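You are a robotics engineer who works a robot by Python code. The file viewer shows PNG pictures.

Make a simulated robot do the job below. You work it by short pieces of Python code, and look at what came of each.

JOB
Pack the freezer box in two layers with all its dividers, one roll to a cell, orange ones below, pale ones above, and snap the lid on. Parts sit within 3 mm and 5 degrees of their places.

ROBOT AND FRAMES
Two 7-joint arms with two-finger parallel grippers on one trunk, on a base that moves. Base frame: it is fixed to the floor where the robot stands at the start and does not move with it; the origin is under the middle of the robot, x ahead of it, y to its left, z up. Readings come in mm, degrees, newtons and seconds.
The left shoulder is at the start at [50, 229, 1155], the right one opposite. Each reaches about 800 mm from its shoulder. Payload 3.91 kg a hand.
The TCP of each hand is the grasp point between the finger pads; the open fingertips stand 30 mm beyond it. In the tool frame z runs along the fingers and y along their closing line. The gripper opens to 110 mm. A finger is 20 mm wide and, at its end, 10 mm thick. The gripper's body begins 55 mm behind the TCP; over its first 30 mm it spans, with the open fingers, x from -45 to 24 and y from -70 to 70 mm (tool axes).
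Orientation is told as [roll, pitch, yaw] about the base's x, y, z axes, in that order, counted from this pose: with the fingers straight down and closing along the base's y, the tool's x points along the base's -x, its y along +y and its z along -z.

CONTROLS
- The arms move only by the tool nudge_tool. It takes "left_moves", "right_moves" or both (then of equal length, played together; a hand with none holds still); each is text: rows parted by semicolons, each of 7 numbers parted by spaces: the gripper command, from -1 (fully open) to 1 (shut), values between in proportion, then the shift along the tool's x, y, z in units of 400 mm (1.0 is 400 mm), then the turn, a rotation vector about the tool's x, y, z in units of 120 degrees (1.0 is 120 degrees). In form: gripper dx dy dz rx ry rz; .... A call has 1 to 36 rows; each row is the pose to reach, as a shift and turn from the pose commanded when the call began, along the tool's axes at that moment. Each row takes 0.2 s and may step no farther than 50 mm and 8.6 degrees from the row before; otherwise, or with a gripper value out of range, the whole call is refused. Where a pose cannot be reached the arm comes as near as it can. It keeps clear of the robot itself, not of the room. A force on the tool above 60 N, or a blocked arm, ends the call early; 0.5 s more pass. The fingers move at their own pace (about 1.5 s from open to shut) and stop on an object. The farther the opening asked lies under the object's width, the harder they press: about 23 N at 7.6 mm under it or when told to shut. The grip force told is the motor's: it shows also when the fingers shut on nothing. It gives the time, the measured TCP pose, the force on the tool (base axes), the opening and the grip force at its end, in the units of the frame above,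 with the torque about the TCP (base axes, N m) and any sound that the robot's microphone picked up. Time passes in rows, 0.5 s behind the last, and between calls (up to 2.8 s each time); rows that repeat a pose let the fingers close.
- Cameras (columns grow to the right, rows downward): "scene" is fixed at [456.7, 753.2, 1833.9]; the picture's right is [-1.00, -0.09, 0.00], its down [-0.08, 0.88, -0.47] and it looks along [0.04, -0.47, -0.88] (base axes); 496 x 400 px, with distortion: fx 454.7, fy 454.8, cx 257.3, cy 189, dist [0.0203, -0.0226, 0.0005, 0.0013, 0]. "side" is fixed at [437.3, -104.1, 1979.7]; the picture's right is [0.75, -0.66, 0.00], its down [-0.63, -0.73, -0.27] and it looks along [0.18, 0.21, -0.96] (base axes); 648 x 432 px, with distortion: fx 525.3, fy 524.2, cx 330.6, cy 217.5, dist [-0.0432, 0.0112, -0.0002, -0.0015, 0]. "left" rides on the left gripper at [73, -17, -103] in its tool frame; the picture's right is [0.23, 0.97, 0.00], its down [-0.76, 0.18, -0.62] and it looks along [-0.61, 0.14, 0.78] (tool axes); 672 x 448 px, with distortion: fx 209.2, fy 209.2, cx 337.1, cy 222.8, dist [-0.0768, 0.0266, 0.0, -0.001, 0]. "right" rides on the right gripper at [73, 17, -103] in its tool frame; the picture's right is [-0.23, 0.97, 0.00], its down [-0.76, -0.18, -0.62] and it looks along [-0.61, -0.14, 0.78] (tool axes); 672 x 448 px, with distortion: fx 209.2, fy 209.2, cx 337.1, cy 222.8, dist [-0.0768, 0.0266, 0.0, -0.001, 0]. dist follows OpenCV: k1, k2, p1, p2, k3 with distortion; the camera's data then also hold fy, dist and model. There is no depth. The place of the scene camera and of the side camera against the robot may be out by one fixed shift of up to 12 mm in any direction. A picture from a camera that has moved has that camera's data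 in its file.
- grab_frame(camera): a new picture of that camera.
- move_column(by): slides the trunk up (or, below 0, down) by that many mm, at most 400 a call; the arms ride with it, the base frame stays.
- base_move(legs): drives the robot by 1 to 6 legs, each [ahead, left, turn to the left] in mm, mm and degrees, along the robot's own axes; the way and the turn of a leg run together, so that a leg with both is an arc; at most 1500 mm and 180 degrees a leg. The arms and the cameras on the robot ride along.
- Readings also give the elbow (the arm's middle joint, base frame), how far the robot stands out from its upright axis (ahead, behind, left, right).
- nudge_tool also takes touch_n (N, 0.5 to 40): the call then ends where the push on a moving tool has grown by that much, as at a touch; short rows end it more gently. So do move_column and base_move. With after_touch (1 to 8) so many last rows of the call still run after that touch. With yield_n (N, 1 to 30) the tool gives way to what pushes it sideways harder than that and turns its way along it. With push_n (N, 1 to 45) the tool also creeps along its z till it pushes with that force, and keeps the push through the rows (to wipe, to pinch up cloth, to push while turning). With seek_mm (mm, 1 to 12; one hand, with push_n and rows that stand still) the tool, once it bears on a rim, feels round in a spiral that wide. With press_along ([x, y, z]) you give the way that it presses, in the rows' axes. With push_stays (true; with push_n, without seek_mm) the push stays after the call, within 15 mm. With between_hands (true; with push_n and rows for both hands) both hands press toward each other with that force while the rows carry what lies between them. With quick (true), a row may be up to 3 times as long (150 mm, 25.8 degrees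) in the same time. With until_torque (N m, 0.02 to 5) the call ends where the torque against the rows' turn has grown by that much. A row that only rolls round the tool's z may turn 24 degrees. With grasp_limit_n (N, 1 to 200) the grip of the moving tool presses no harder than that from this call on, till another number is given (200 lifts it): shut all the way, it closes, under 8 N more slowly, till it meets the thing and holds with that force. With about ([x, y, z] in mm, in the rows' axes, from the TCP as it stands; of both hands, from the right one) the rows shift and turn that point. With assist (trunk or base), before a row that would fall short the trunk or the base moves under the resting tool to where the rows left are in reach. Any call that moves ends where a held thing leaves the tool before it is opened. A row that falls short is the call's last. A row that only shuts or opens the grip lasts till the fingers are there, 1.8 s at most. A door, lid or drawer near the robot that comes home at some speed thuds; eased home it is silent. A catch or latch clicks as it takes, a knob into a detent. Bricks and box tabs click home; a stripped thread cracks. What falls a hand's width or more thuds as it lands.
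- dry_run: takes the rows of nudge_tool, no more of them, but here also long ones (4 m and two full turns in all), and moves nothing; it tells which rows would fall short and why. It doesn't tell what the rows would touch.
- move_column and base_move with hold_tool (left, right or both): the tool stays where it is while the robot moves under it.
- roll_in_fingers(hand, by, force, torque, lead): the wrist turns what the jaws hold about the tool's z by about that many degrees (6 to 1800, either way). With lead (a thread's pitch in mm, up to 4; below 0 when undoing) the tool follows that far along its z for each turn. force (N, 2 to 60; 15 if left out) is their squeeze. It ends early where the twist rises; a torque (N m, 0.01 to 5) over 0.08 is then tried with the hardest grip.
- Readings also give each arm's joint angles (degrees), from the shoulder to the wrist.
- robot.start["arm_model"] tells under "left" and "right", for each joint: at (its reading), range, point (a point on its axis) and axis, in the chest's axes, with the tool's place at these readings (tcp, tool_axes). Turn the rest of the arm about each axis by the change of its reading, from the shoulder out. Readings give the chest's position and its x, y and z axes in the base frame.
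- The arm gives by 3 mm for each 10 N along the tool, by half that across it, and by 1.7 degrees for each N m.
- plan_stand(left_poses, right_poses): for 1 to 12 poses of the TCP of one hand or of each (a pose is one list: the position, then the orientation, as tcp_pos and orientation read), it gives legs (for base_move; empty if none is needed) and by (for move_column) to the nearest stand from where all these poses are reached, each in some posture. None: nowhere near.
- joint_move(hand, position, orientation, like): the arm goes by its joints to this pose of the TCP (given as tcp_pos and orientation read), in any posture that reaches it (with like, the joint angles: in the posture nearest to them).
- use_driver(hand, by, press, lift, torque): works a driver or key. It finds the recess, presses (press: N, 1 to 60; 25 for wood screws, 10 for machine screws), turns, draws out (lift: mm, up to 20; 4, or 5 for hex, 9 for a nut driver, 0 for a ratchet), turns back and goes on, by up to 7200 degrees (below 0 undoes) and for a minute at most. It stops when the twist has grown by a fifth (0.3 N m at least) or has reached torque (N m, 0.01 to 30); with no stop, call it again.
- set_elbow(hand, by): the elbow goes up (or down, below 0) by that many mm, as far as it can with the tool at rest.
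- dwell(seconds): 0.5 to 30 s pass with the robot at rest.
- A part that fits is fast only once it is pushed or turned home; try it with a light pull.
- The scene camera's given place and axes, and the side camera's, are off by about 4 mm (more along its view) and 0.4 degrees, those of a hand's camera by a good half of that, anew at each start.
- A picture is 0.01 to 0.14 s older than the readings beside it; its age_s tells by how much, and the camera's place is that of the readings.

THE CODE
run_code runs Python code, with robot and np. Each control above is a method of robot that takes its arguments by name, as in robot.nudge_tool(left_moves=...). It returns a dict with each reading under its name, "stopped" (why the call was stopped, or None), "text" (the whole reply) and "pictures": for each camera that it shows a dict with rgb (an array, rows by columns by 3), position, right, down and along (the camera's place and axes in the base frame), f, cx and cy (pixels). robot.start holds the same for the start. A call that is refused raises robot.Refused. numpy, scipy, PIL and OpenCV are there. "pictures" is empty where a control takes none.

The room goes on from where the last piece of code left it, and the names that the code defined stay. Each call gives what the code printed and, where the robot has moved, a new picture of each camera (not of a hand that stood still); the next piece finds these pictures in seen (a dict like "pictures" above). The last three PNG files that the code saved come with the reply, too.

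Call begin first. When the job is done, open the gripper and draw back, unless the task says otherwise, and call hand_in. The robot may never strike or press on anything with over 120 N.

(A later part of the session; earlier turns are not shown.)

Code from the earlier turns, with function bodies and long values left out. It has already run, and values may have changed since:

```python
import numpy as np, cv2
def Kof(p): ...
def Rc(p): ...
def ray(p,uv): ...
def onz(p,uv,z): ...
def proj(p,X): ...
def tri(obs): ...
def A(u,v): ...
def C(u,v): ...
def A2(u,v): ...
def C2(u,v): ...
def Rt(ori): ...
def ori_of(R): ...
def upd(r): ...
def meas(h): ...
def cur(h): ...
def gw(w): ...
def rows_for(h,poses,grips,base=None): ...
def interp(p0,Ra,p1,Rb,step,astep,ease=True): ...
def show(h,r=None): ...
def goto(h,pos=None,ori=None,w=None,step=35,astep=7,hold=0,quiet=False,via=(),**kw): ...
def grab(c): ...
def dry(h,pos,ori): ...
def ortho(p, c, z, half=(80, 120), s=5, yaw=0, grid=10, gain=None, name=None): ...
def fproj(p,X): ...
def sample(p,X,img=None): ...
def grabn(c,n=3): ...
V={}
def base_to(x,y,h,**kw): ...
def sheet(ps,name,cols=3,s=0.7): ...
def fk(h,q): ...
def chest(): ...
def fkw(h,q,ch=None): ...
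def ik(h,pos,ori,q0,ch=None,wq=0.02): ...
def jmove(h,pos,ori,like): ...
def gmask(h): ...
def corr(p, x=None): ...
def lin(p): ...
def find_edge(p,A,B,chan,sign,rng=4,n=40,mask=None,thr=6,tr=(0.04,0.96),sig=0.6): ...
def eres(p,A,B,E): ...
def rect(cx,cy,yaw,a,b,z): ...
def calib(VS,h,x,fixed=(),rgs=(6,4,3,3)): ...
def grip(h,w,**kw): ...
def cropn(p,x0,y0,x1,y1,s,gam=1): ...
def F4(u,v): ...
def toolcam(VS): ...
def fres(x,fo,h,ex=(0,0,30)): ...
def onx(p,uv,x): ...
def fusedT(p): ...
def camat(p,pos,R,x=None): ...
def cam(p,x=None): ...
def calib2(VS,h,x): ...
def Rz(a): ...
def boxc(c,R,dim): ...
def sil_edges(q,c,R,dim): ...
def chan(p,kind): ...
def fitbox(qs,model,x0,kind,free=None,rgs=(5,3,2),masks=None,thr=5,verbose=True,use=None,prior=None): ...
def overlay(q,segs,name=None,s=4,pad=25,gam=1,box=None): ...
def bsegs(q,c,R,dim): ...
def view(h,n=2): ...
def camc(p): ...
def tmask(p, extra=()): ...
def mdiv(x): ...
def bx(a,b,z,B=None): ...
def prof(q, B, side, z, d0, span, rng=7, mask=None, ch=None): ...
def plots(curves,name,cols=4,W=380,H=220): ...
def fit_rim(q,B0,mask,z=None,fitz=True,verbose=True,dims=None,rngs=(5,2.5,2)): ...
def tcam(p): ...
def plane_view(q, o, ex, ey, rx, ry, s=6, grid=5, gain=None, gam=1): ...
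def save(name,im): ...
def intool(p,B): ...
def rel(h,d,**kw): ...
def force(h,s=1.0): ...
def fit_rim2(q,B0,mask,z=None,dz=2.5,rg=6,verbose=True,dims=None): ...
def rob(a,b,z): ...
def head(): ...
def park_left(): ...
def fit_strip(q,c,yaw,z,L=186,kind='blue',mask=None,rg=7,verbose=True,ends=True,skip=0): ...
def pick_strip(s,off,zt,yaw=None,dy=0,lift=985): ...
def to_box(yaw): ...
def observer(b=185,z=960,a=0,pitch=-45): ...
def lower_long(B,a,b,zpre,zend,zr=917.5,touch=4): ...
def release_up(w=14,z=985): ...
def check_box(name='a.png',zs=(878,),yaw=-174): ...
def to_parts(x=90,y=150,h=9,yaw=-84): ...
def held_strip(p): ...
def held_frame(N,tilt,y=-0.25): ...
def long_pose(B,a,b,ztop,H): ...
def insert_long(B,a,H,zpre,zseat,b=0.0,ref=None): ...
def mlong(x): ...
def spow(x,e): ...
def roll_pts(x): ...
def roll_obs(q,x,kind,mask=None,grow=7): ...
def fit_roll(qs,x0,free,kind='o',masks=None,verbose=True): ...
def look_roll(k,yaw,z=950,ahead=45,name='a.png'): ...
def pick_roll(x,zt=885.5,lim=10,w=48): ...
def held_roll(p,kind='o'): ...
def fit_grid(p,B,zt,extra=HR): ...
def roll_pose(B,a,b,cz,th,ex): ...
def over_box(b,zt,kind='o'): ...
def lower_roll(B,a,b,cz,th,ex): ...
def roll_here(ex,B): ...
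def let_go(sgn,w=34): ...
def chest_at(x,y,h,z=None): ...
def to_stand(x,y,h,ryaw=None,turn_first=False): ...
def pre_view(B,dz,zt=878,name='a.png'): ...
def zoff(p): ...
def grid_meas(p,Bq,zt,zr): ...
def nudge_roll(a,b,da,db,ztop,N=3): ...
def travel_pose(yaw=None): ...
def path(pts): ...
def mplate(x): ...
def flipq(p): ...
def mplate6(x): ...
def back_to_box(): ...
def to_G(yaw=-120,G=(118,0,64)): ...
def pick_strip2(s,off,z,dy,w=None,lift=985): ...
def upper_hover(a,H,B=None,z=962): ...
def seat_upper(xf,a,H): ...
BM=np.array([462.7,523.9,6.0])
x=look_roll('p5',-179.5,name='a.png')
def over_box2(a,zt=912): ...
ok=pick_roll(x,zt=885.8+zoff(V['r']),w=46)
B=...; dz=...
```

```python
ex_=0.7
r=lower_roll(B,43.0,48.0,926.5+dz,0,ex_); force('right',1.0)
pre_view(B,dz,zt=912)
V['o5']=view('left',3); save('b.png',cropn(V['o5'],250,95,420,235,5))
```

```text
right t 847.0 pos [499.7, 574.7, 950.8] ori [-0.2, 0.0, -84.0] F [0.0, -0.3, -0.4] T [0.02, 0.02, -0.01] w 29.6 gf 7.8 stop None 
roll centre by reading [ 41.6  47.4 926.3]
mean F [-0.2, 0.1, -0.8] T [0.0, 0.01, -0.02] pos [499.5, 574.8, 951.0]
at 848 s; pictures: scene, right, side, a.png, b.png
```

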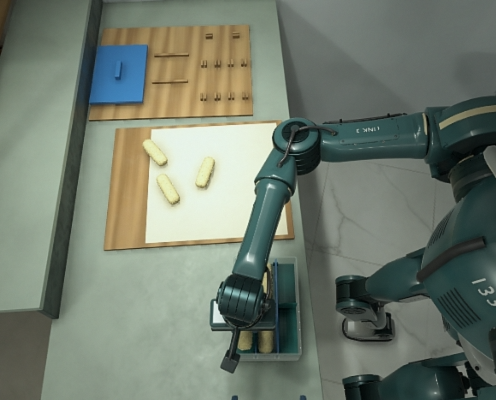

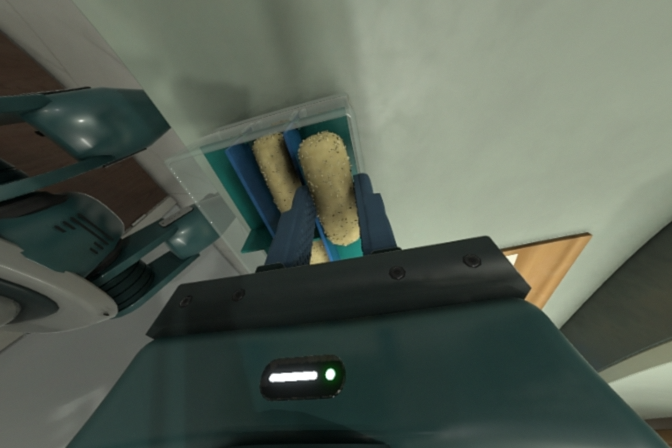

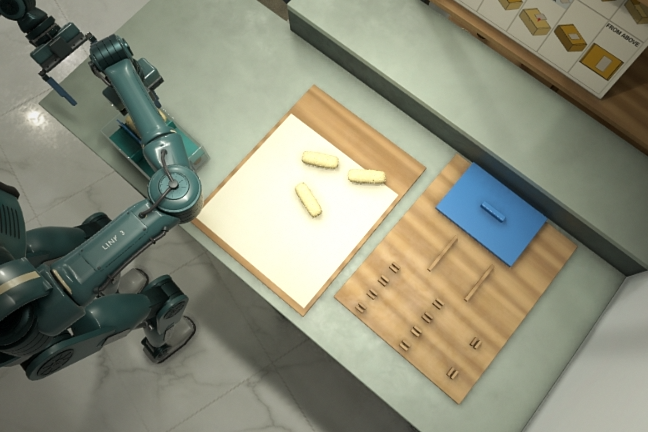

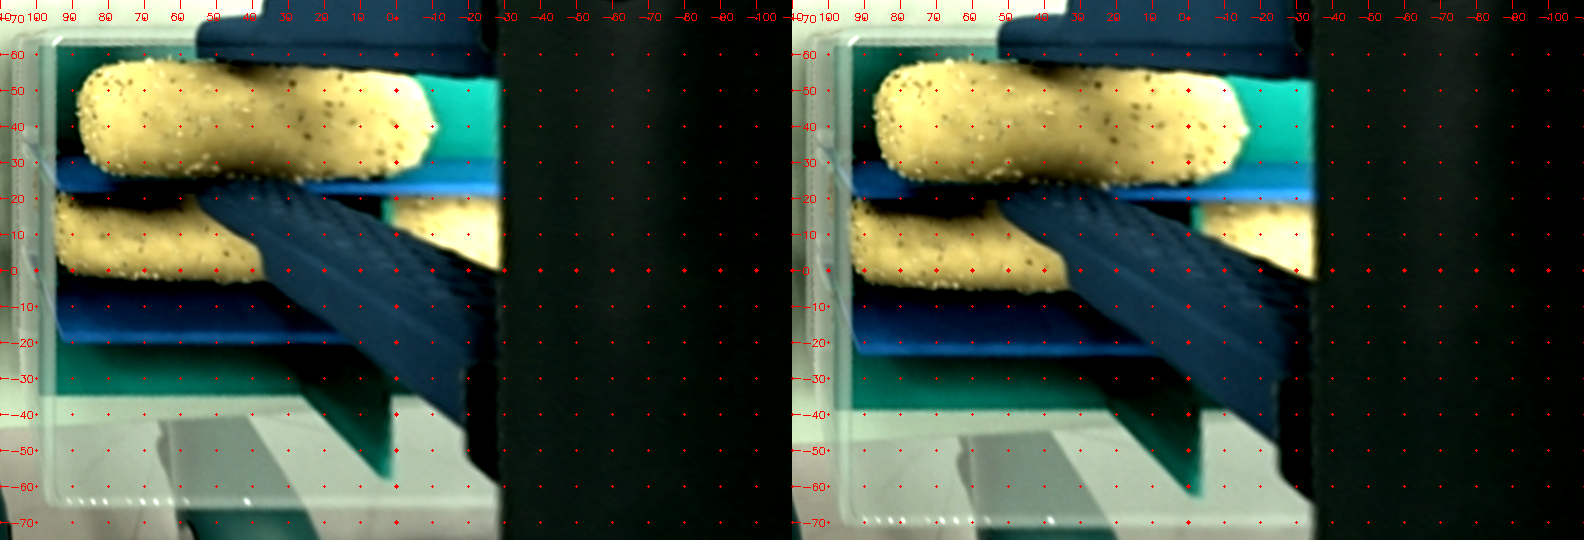

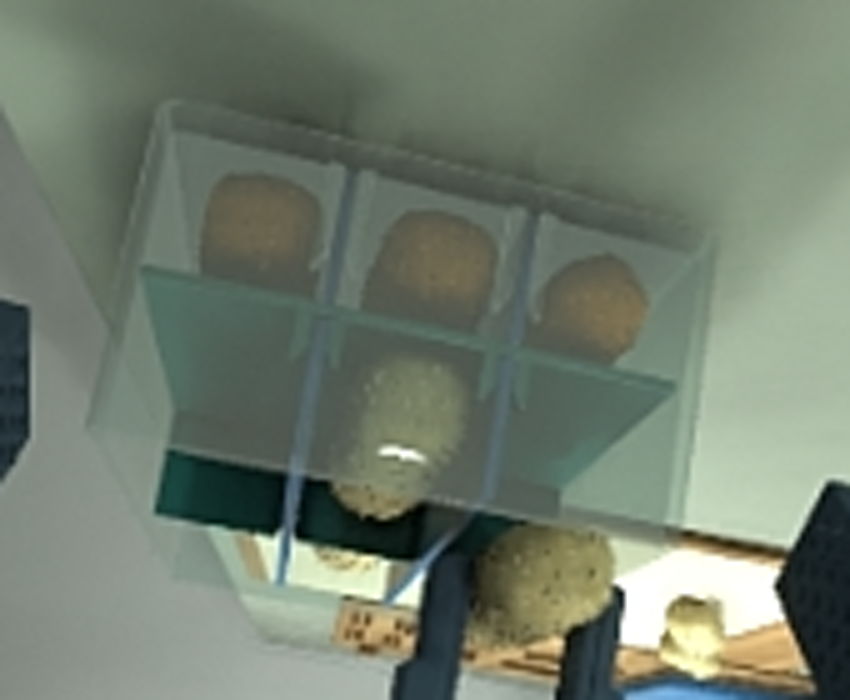

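```python
ok=let_go(0,w=35); print(ok)
if ok: Bq=check_box('a.png',zs=(893,))
V['o5']=view('left',3); save('b.png',cropn(V['o5'],250,95,420,235,5))
```

```text
right t 849.2 pos [499.5, 574.8, 951.0] ori [-0.2, 0.0, -84.0] F [0.1, -0.3, -0.3] T [0.0, 0.01, 0.01] w 34.5 gf 0.1 stop None 
True
rim [461.7, 523.8, 5.88, 917.72] n [3, 4, 7, 5] of [3, 4, 7, 5] med 0.04 [0.06, -0.01, 0.04, -0.02]
at 855 s; pictures: scene, right, side, a.png, b.png
```

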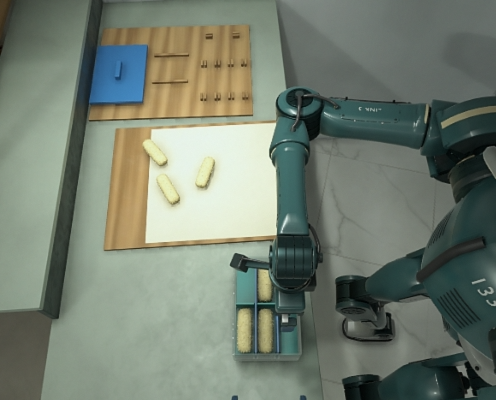

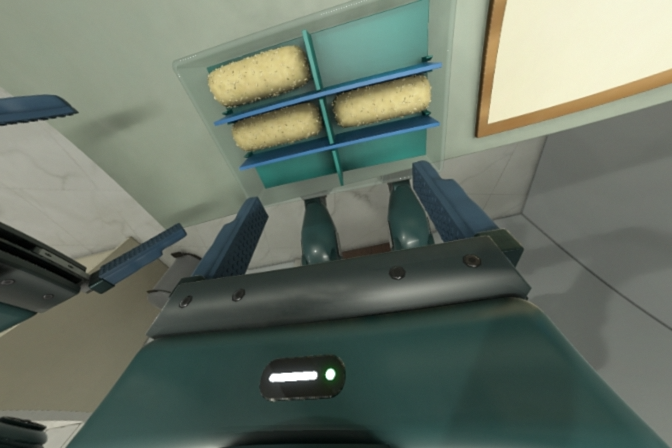

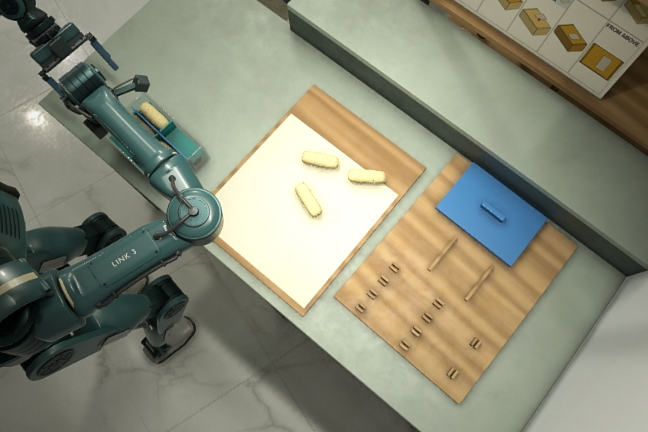

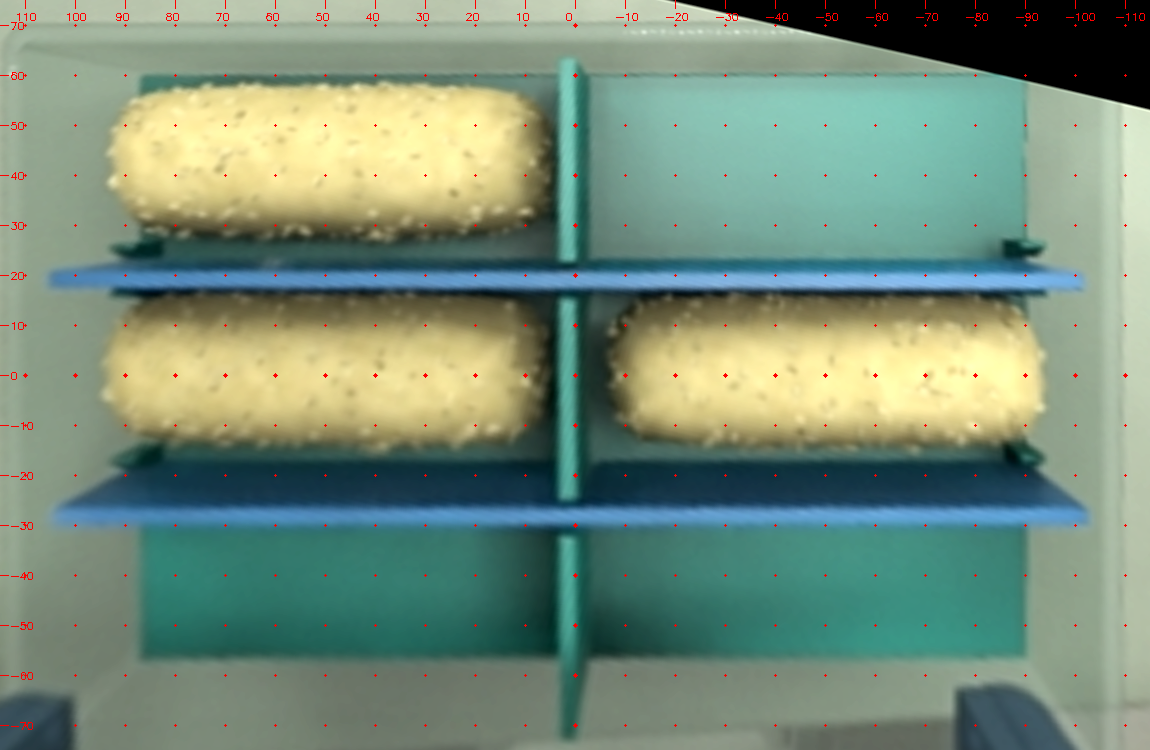

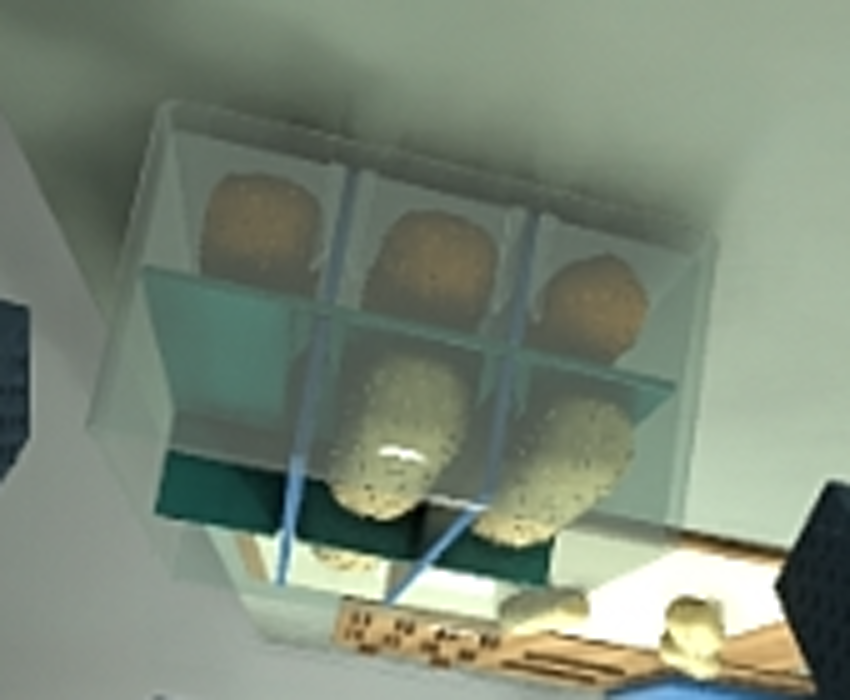

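```python
park_left(); r=to_stand(70,280,35)
Bq=check_box('a.png',zs=(893,),yaw=-174); print(Bq); show('right')
```

```text
base [[-1.0028973548333902, -199.98008450067138, 0.0], [0, 0, 29.03057992760772]] -> [69.8, 277.3, 34.5] [71.0, 277.8, 1183.3] [0.8215, 0.5702, 0.0] stop None out [471.0, 295.0, 588.0, 502.0]
rim [462.5, 523.42, 6.05, 918.0] n [3, 4, 7, 5] of [3, 4, 7, 5] med 0.08 [-0.08, 0.11, 0.0, 0.01]
[462.5 523.4   6.  918. ]
right t 870.2 pos [426.3, 520.2, 998.9] ori [0.0, 0.0, -173.8] F [0.1, -0.5, 0.4] T [-0.01, -0.04, 0.02] w 109.6 gf 0.0 stop None
at 870 s; pictures: scene, left, side, a.png
```

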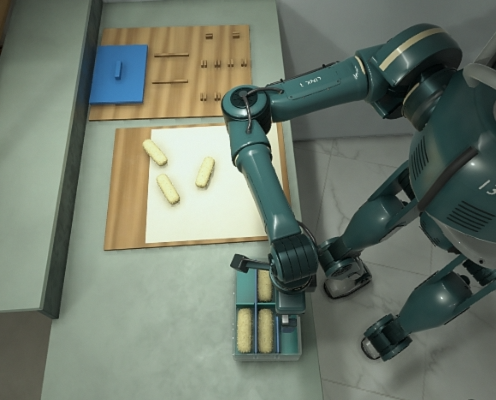

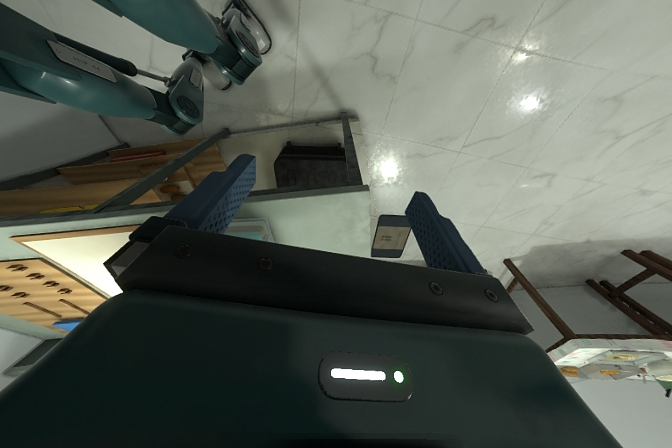

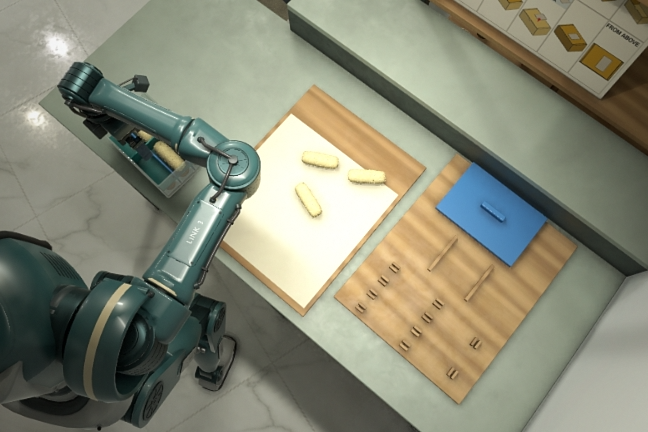

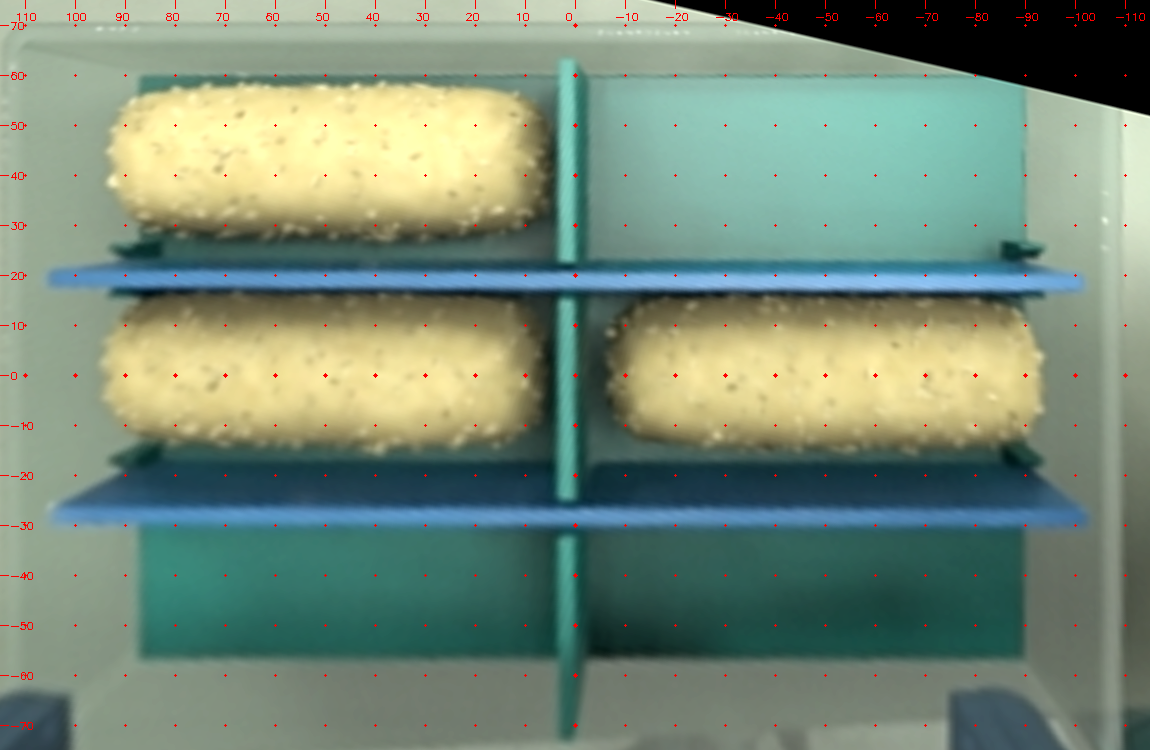

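```python
BM=np.array([462.4,523.7,6.0])
x=look_roll('p3',-99,name='a.png'); print(x); show('right')
```

```text
roll [642.29, 199.53, -100.16, 860.3, 42.3, 15.2, 12.3, 0.48, 0.85] views 1 med 0.38
[ 642.3  199.5 -100.2  860.3   42.3   15.2   12.3    0.5    0.8]
right t 877.3 pos [639.4, 158.8, 949.2] ori [0.1, 0.1, -99.1] F [-0.8, -0.5, 0.1] T [0.0, 0.0, 0.0] w 49.4 gf 0.1 stop None
at 877 s; pictures: scene, right, side, a.png
```

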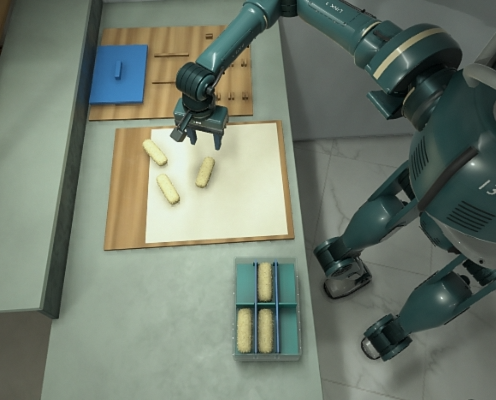

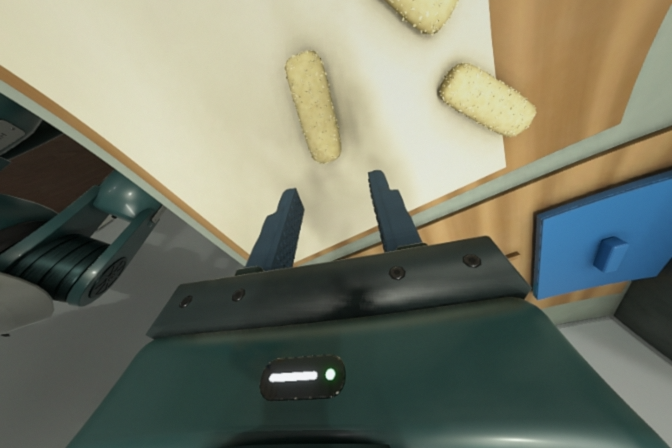

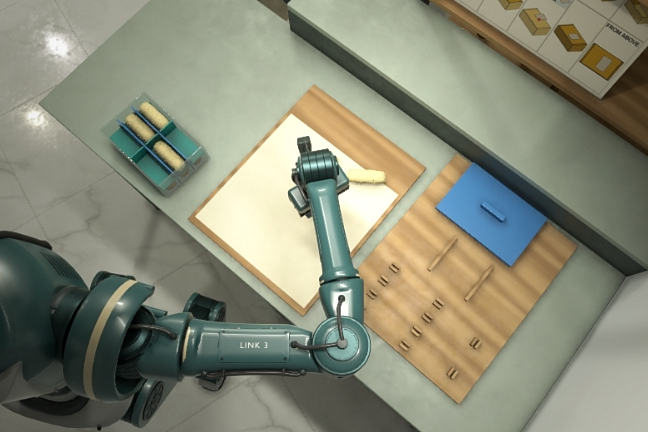

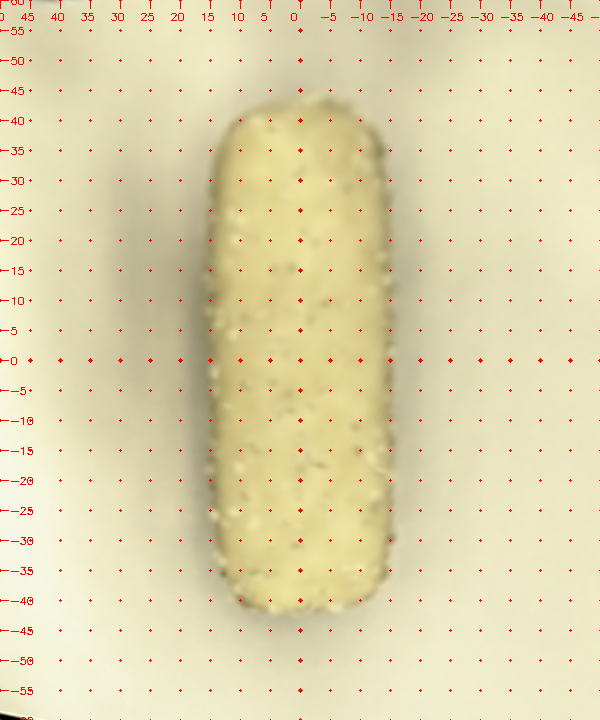

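```python
V['lidfar1']=V['r']
ok=pick_roll(x,zt=885.8+zoff(V['r']),w=46); print(ok)
if ok:
    B,ex_,dz=over_box2(-20); print(B,ex_,dz)
```

```text
right t 882.8 pos [642.1, 200.6, 884.5] ori [0.0, 0.1, -100.2] F [0.7, -0.7, -0.5] T [-0.01, -0.01, -0.01] w 29.7 gf 8.1 stop None 
right t 885.9 pos [642.5, 199.2, 1000.7] ori [0.0, 0.1, -100.2] F [-0.1, -0.6, -0.4] T [-0.02, 0.01, -0.02] w 29.7 gf 8.3 stop None 
True
held roll near end 44.8
rim [463.64, 522.0, 6.13, 918.12] n [7, 0, 1, 6] of [7, 0, 1, 6] med 0.03 [-0.01, 0.0, 0.01, -0.02]
strips at [np.float64(-21.9), np.float64(21.3)]
prior in cmd frame [464.2 520.8] dz 0.2
[463.9 521.5   6. ] 1.9999999999999503 0.40253687199628985
at 890 s; pictures: scene, right, side, a.png
```

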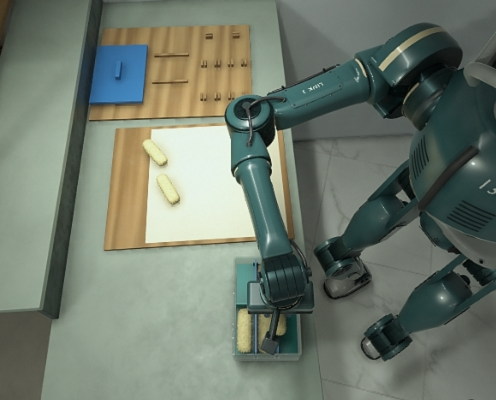

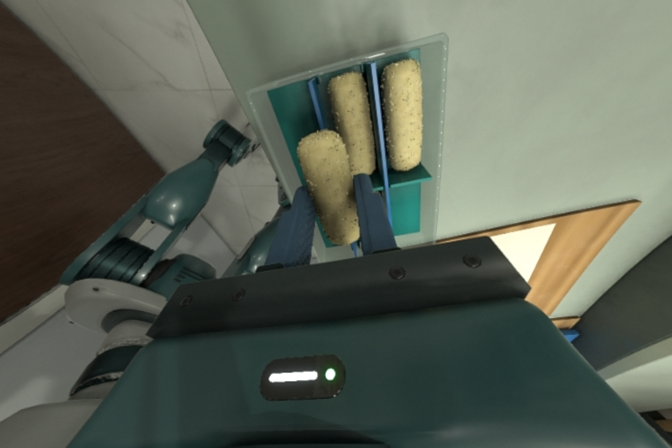

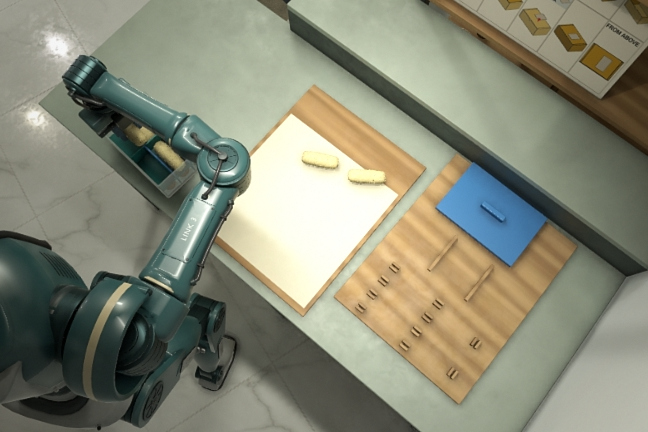

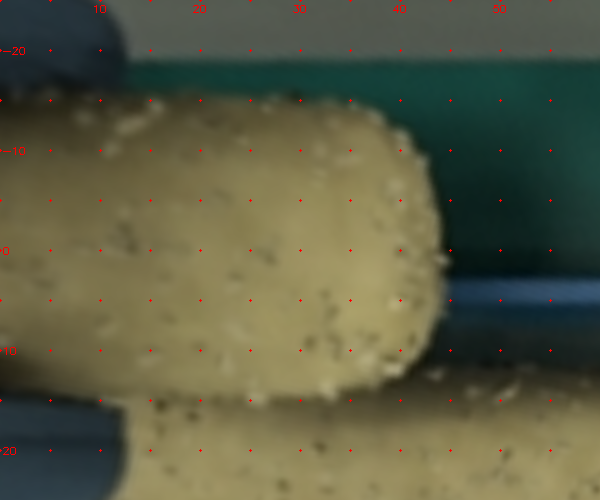

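```python
ex_=1.5
r=lower_roll(B,-42.6,48.0,926.5+dz,0,ex_); force('right',1.0)
pre_view(B,dz,zt=912)
```

```text
right t 891.8 pos [418.4, 564.9, 951.8] ori [-0.2, 0.0, -84.3] F [-1.6, -0.6, -0.2] T [-0.01, -0.04, 0.0] w 29.7 gf 8.2 stop None 
roll centre by reading [-39.9  47.1 927.3]
mean F [-0.5, -0.5, 0.5] T [0.0, 0.01, 0.02] pos [418.2, 564.7, 952.0]
at 893 s; pictures: scene, right, side, a.png
```

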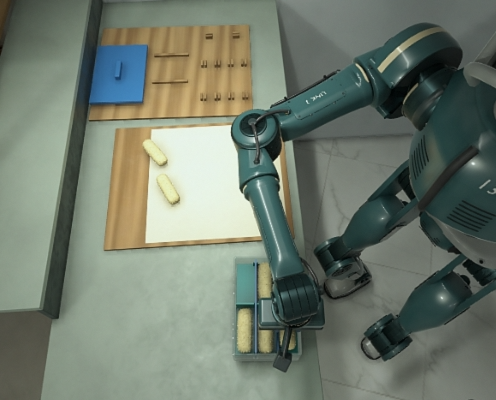

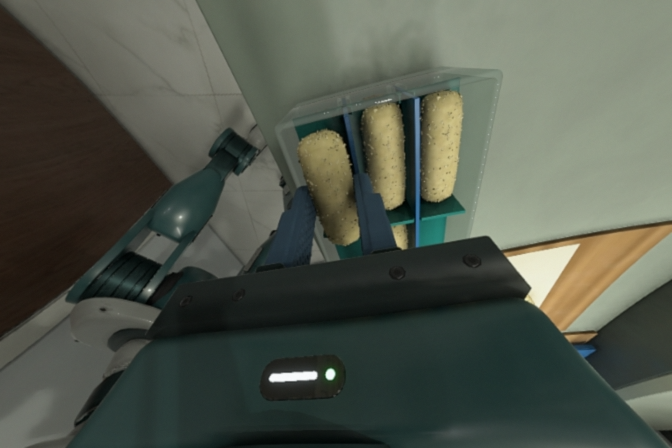

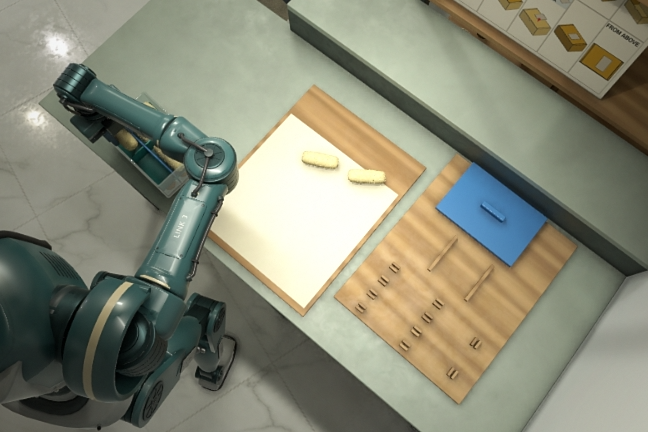

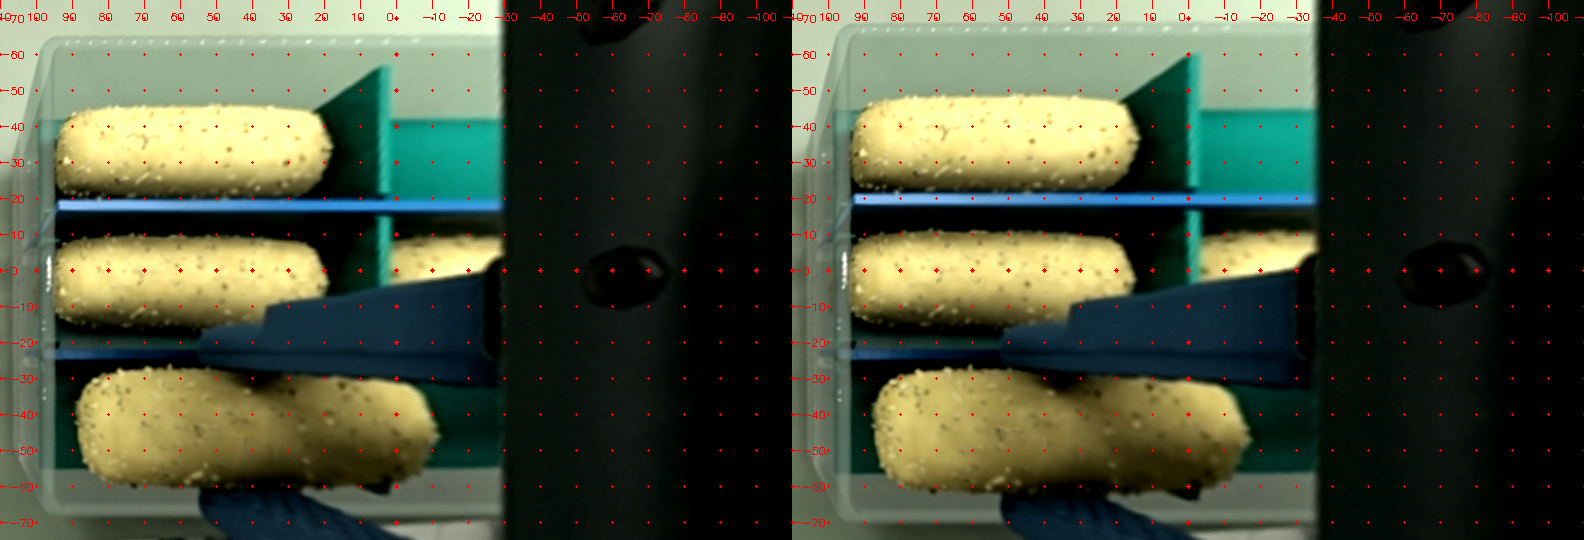

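```python
rel('right',Rz(6)@np.array([-1.7,0.2,-0.5]),step=2,hold=2,quiet=True); force('right',0.6)
ok=let_go(0,w=35); print(ok)
if ok: Bq=check_box('a.png',zs=(893,))
```

```text
mean F [0.3, -0.5, -0.5] T [0.04, 0.03, 0.01] pos [415.9, 565.2, 950.4]
right t 895.3 pos [415.9, 565.2, 950.4] ori [-0.1, 0.1, -84.1] F [-0.4, 0.4, -1.2] T [0.01, 0.01, -0.02] w 34.5 gf 0.1 stop None 
True
rim [462.86, 523.88, 5.98, 917.23] n [3, 4, 6, 5] of [3, 4, 7, 5] med 0.08 [-0.09, 0.13, -0.11, -0.01]
at 901 s; pictures: scene, right, side, a.png
```

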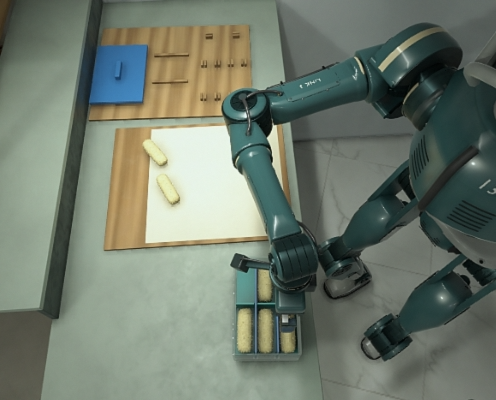

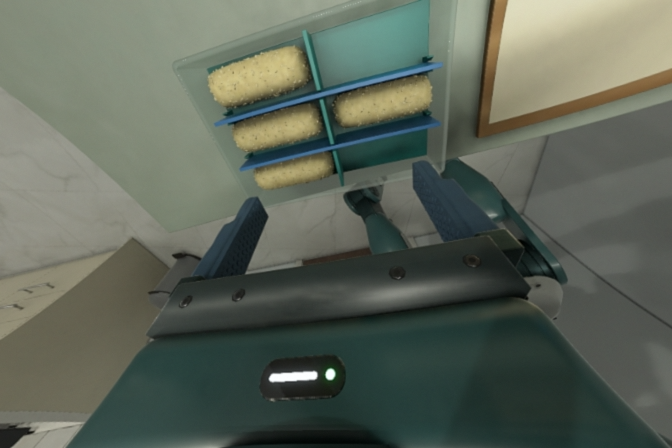

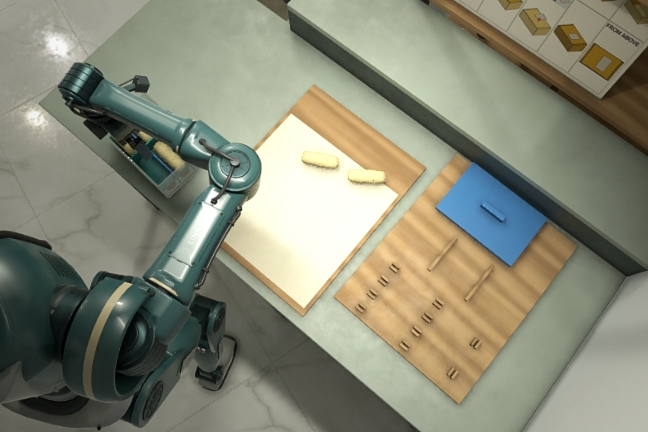

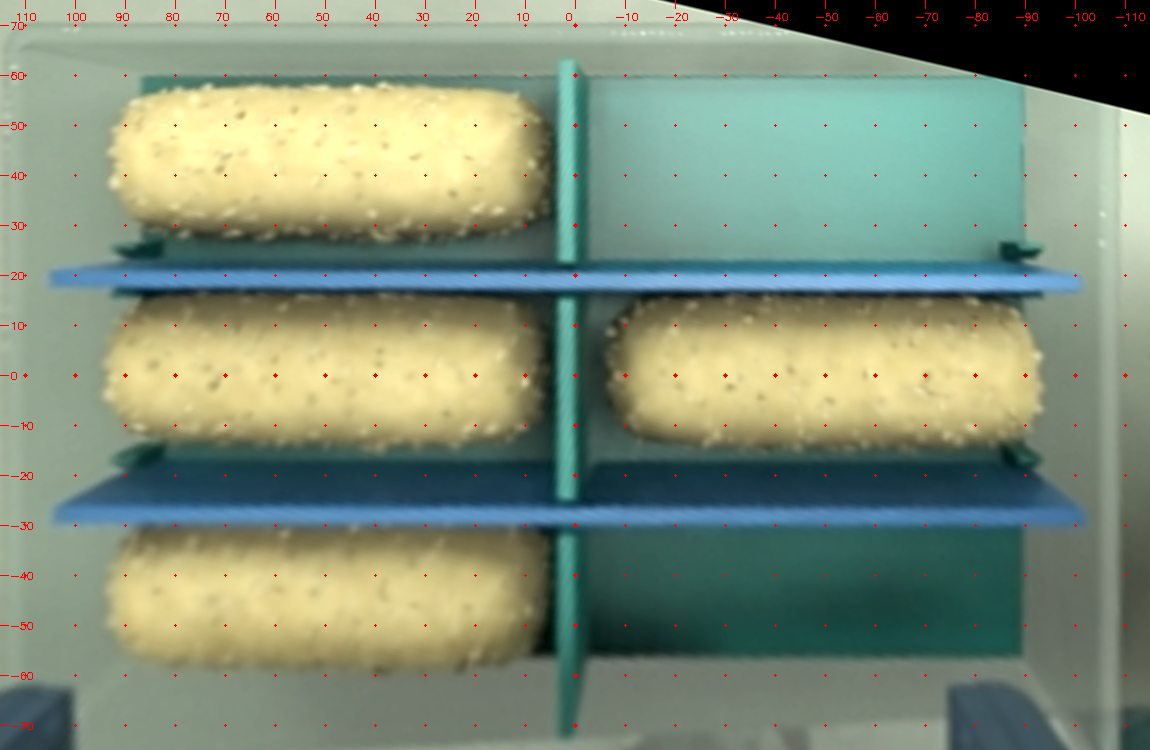

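```python
print(dry('right',bx(45,8,950,np.array([723,258,-51])),[0,0,-51]))
x=look_roll('p1',-51,name='a.png'); print(x); show('right')
```

```text
every row is in reach
roll [724.98, 255.54, -53.83, 860.3, 42.3, 15.2, 12.3, 0.48, 0.85] views 1 med 0.54
[725.  255.5 -53.8 860.3  42.3  15.2  12.3   0.5   0.8]
right t 908.8 pos [756.8, 228.3, 948.9] ori [0.2, 0.2, -51.0] F [0.0, -0.8, -1.0] T [0.03, -0.01, -0.01] w 49.8 gf 0.1 stop None
at 909 s; pictures: scene, right, side, a.png
```

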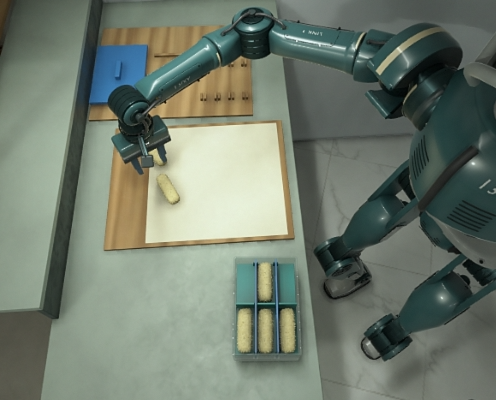

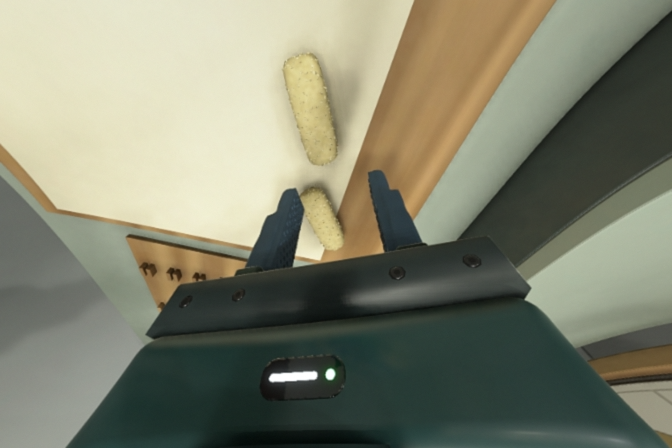

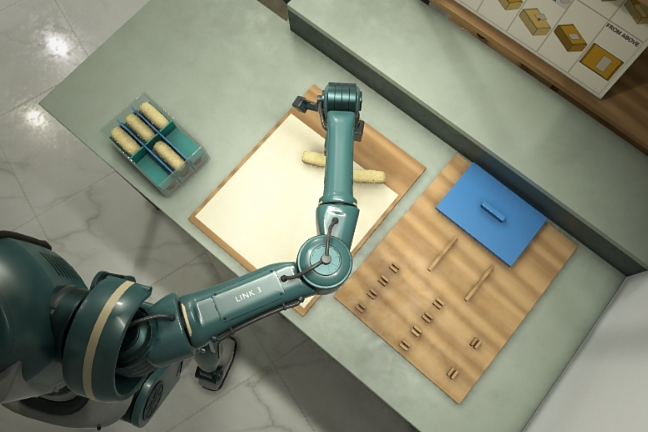

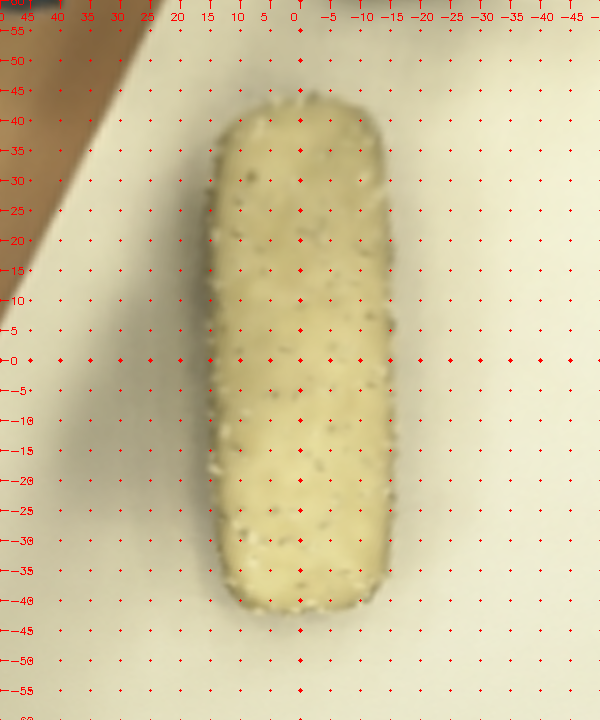

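```python
ok=pick_roll(x,zt=885.8+zoff(V['r']),w=46); print(ok)
if ok:
    B,ex_,dz=over_box2(0); print(B,ex_,dz)
```

```text
right t 914.1 pos [725.0, 256.6, 884.9] ori [0.1, 0.1, -53.6] F [0.4, 0.3, 0.9] T [0.02, -0.03, 0.02] w 29.4 gf 7.9 stop None 
right t 917.2 pos [724.5, 255.0, 999.9] ori [0.1, 0.2, -53.6] F [0.0, 0.2, -0.7] T [0.02, -0.03, 0.0] w 29.4 gf 8.9 stop None 
True
held roll near end 46.0
rim [462.12, 520.06, 5.79, 919.28] n [6, 0, 4, 2] of [6, 0, 4, 6] med 0.05 [0.02, 0.0, -0.02, 0.61]
strips at [np.float64(-22.6), np.float64(20.0)]
prior in cmd frame [462.7 519.9] dz 2.6
[462.4 520.    6. ] 3.199999999999946 2.173002904381576
at 921 s; pictures: scene, right, side, a.png
```

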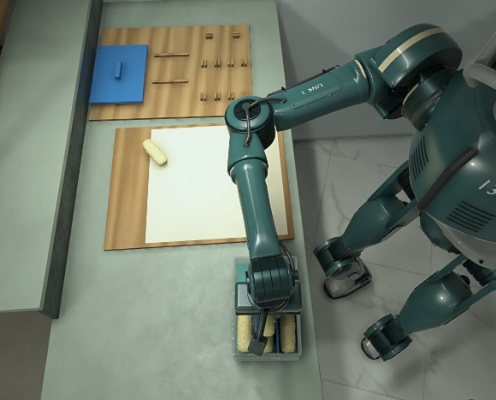

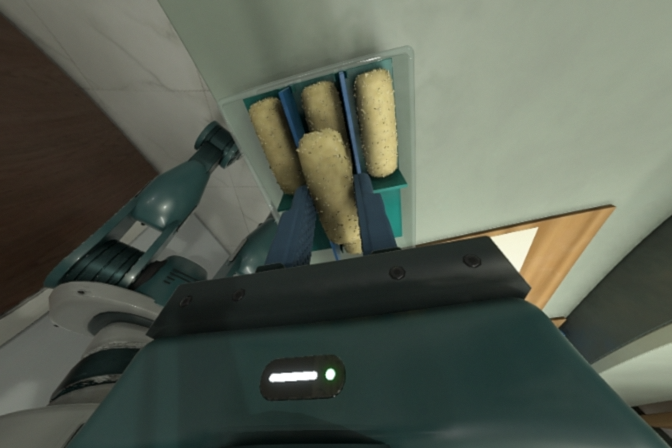

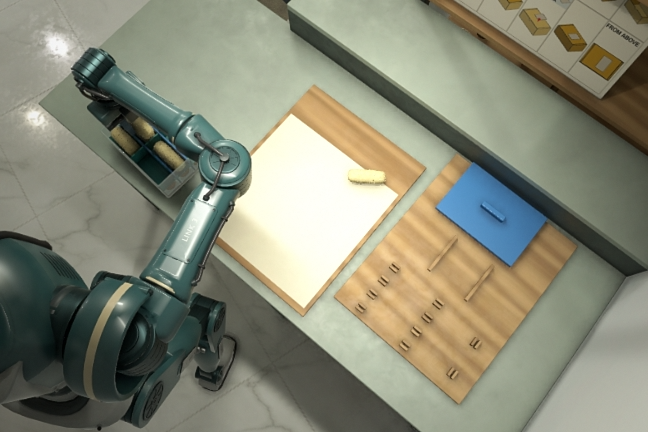

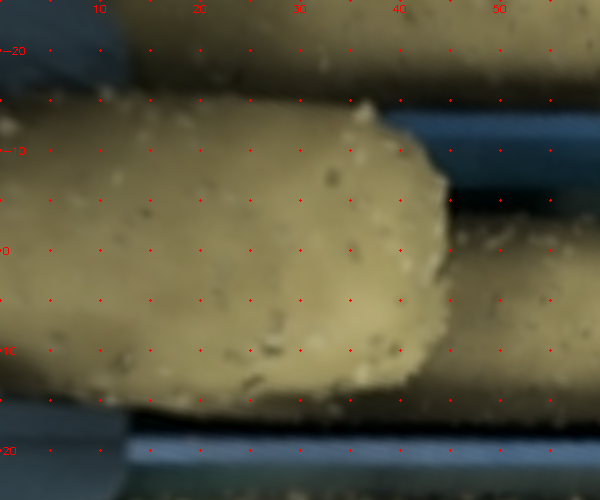

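```python
ex_=1.9
r=lower_roll(B,42.9,-48.0,926.5+dz,0,ex_); force('right',1.0)
pre_view(B,dz,zt=912)
```

```text
right t 923.8 pos [510.7, 476.6, 952.8] ori [0.3, 0.0, -84.3] F [-0.3, -0.2, -0.7] T [-0.02, -0.02, 0.03] w 29.4 gf 8.7 stop None 
roll centre by reading [ 42.9 -50.  928.3]
mean F [0.2, -1.1, -0.6] T [0.02, -0.02, 0.0] pos [510.6, 476.8, 953.1]
at 925 s; pictures: scene, right, side, a.png
```

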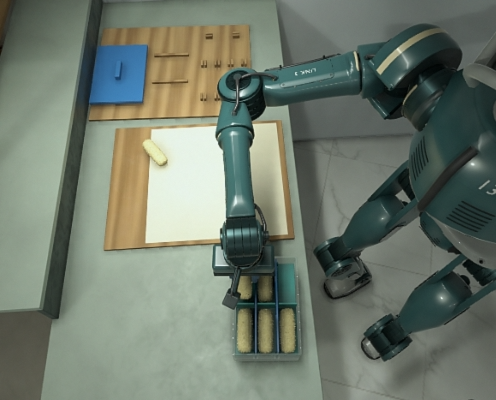

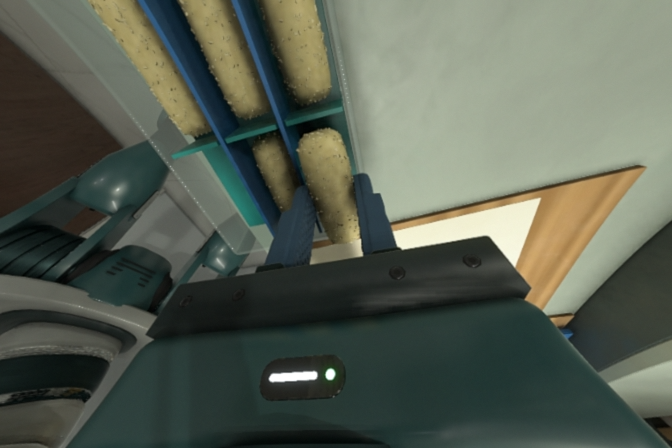

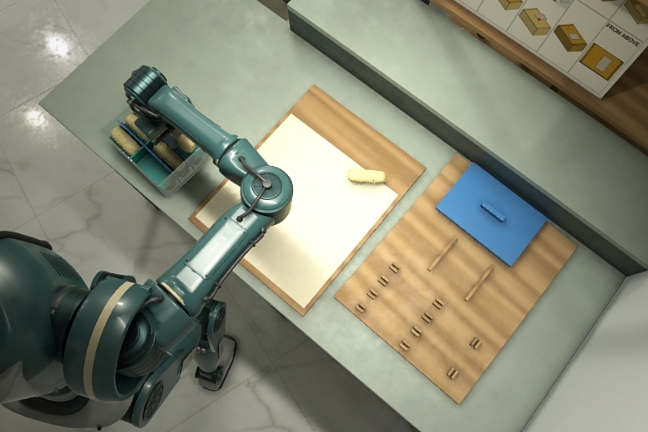

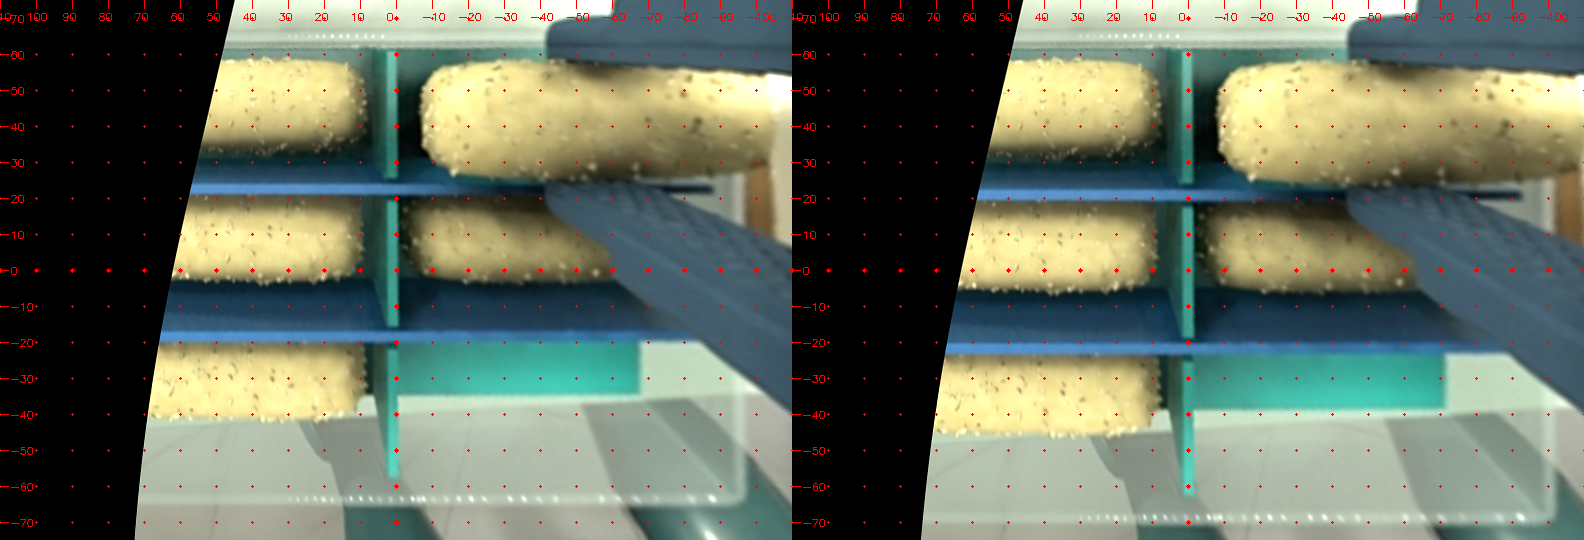

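```python
rel('right',Rz(6)@np.array([0,0.4,-1.8]),step=2,hold=2,quiet=True); force('right',0.6)
ok=let_go(0,w=35); print(ok)
if ok:
    Bq=check_box('a.png',zs=(893,))
    print(dry('right',bx(45,8,950,np.array([776,157,-44])),[0,0,-44]))
```

```text
mean F [-0.6, 0.4, -1.6] T [0.01, 0.01, 0.03] pos [511.1, 477.2, 950.7]
right t 927.5 pos [511.1, 477.2, 950.7] ori [0.2, 0.0, -84.3] F [-0.9, 0.1, -0.5] T [0.0, 0.02, 0.0] w 34.7 gf 0.0 stop None 
True
rim [462.75, 523.43, 6.08, 917.49] n [3, 5, 6, 5] of [3, 5, 7, 5] med 0.08 [-0.02, 0.03, 0.05, -0.01]
every row is in reach
at 933 s; pictures: scene, right, side, a.png
```

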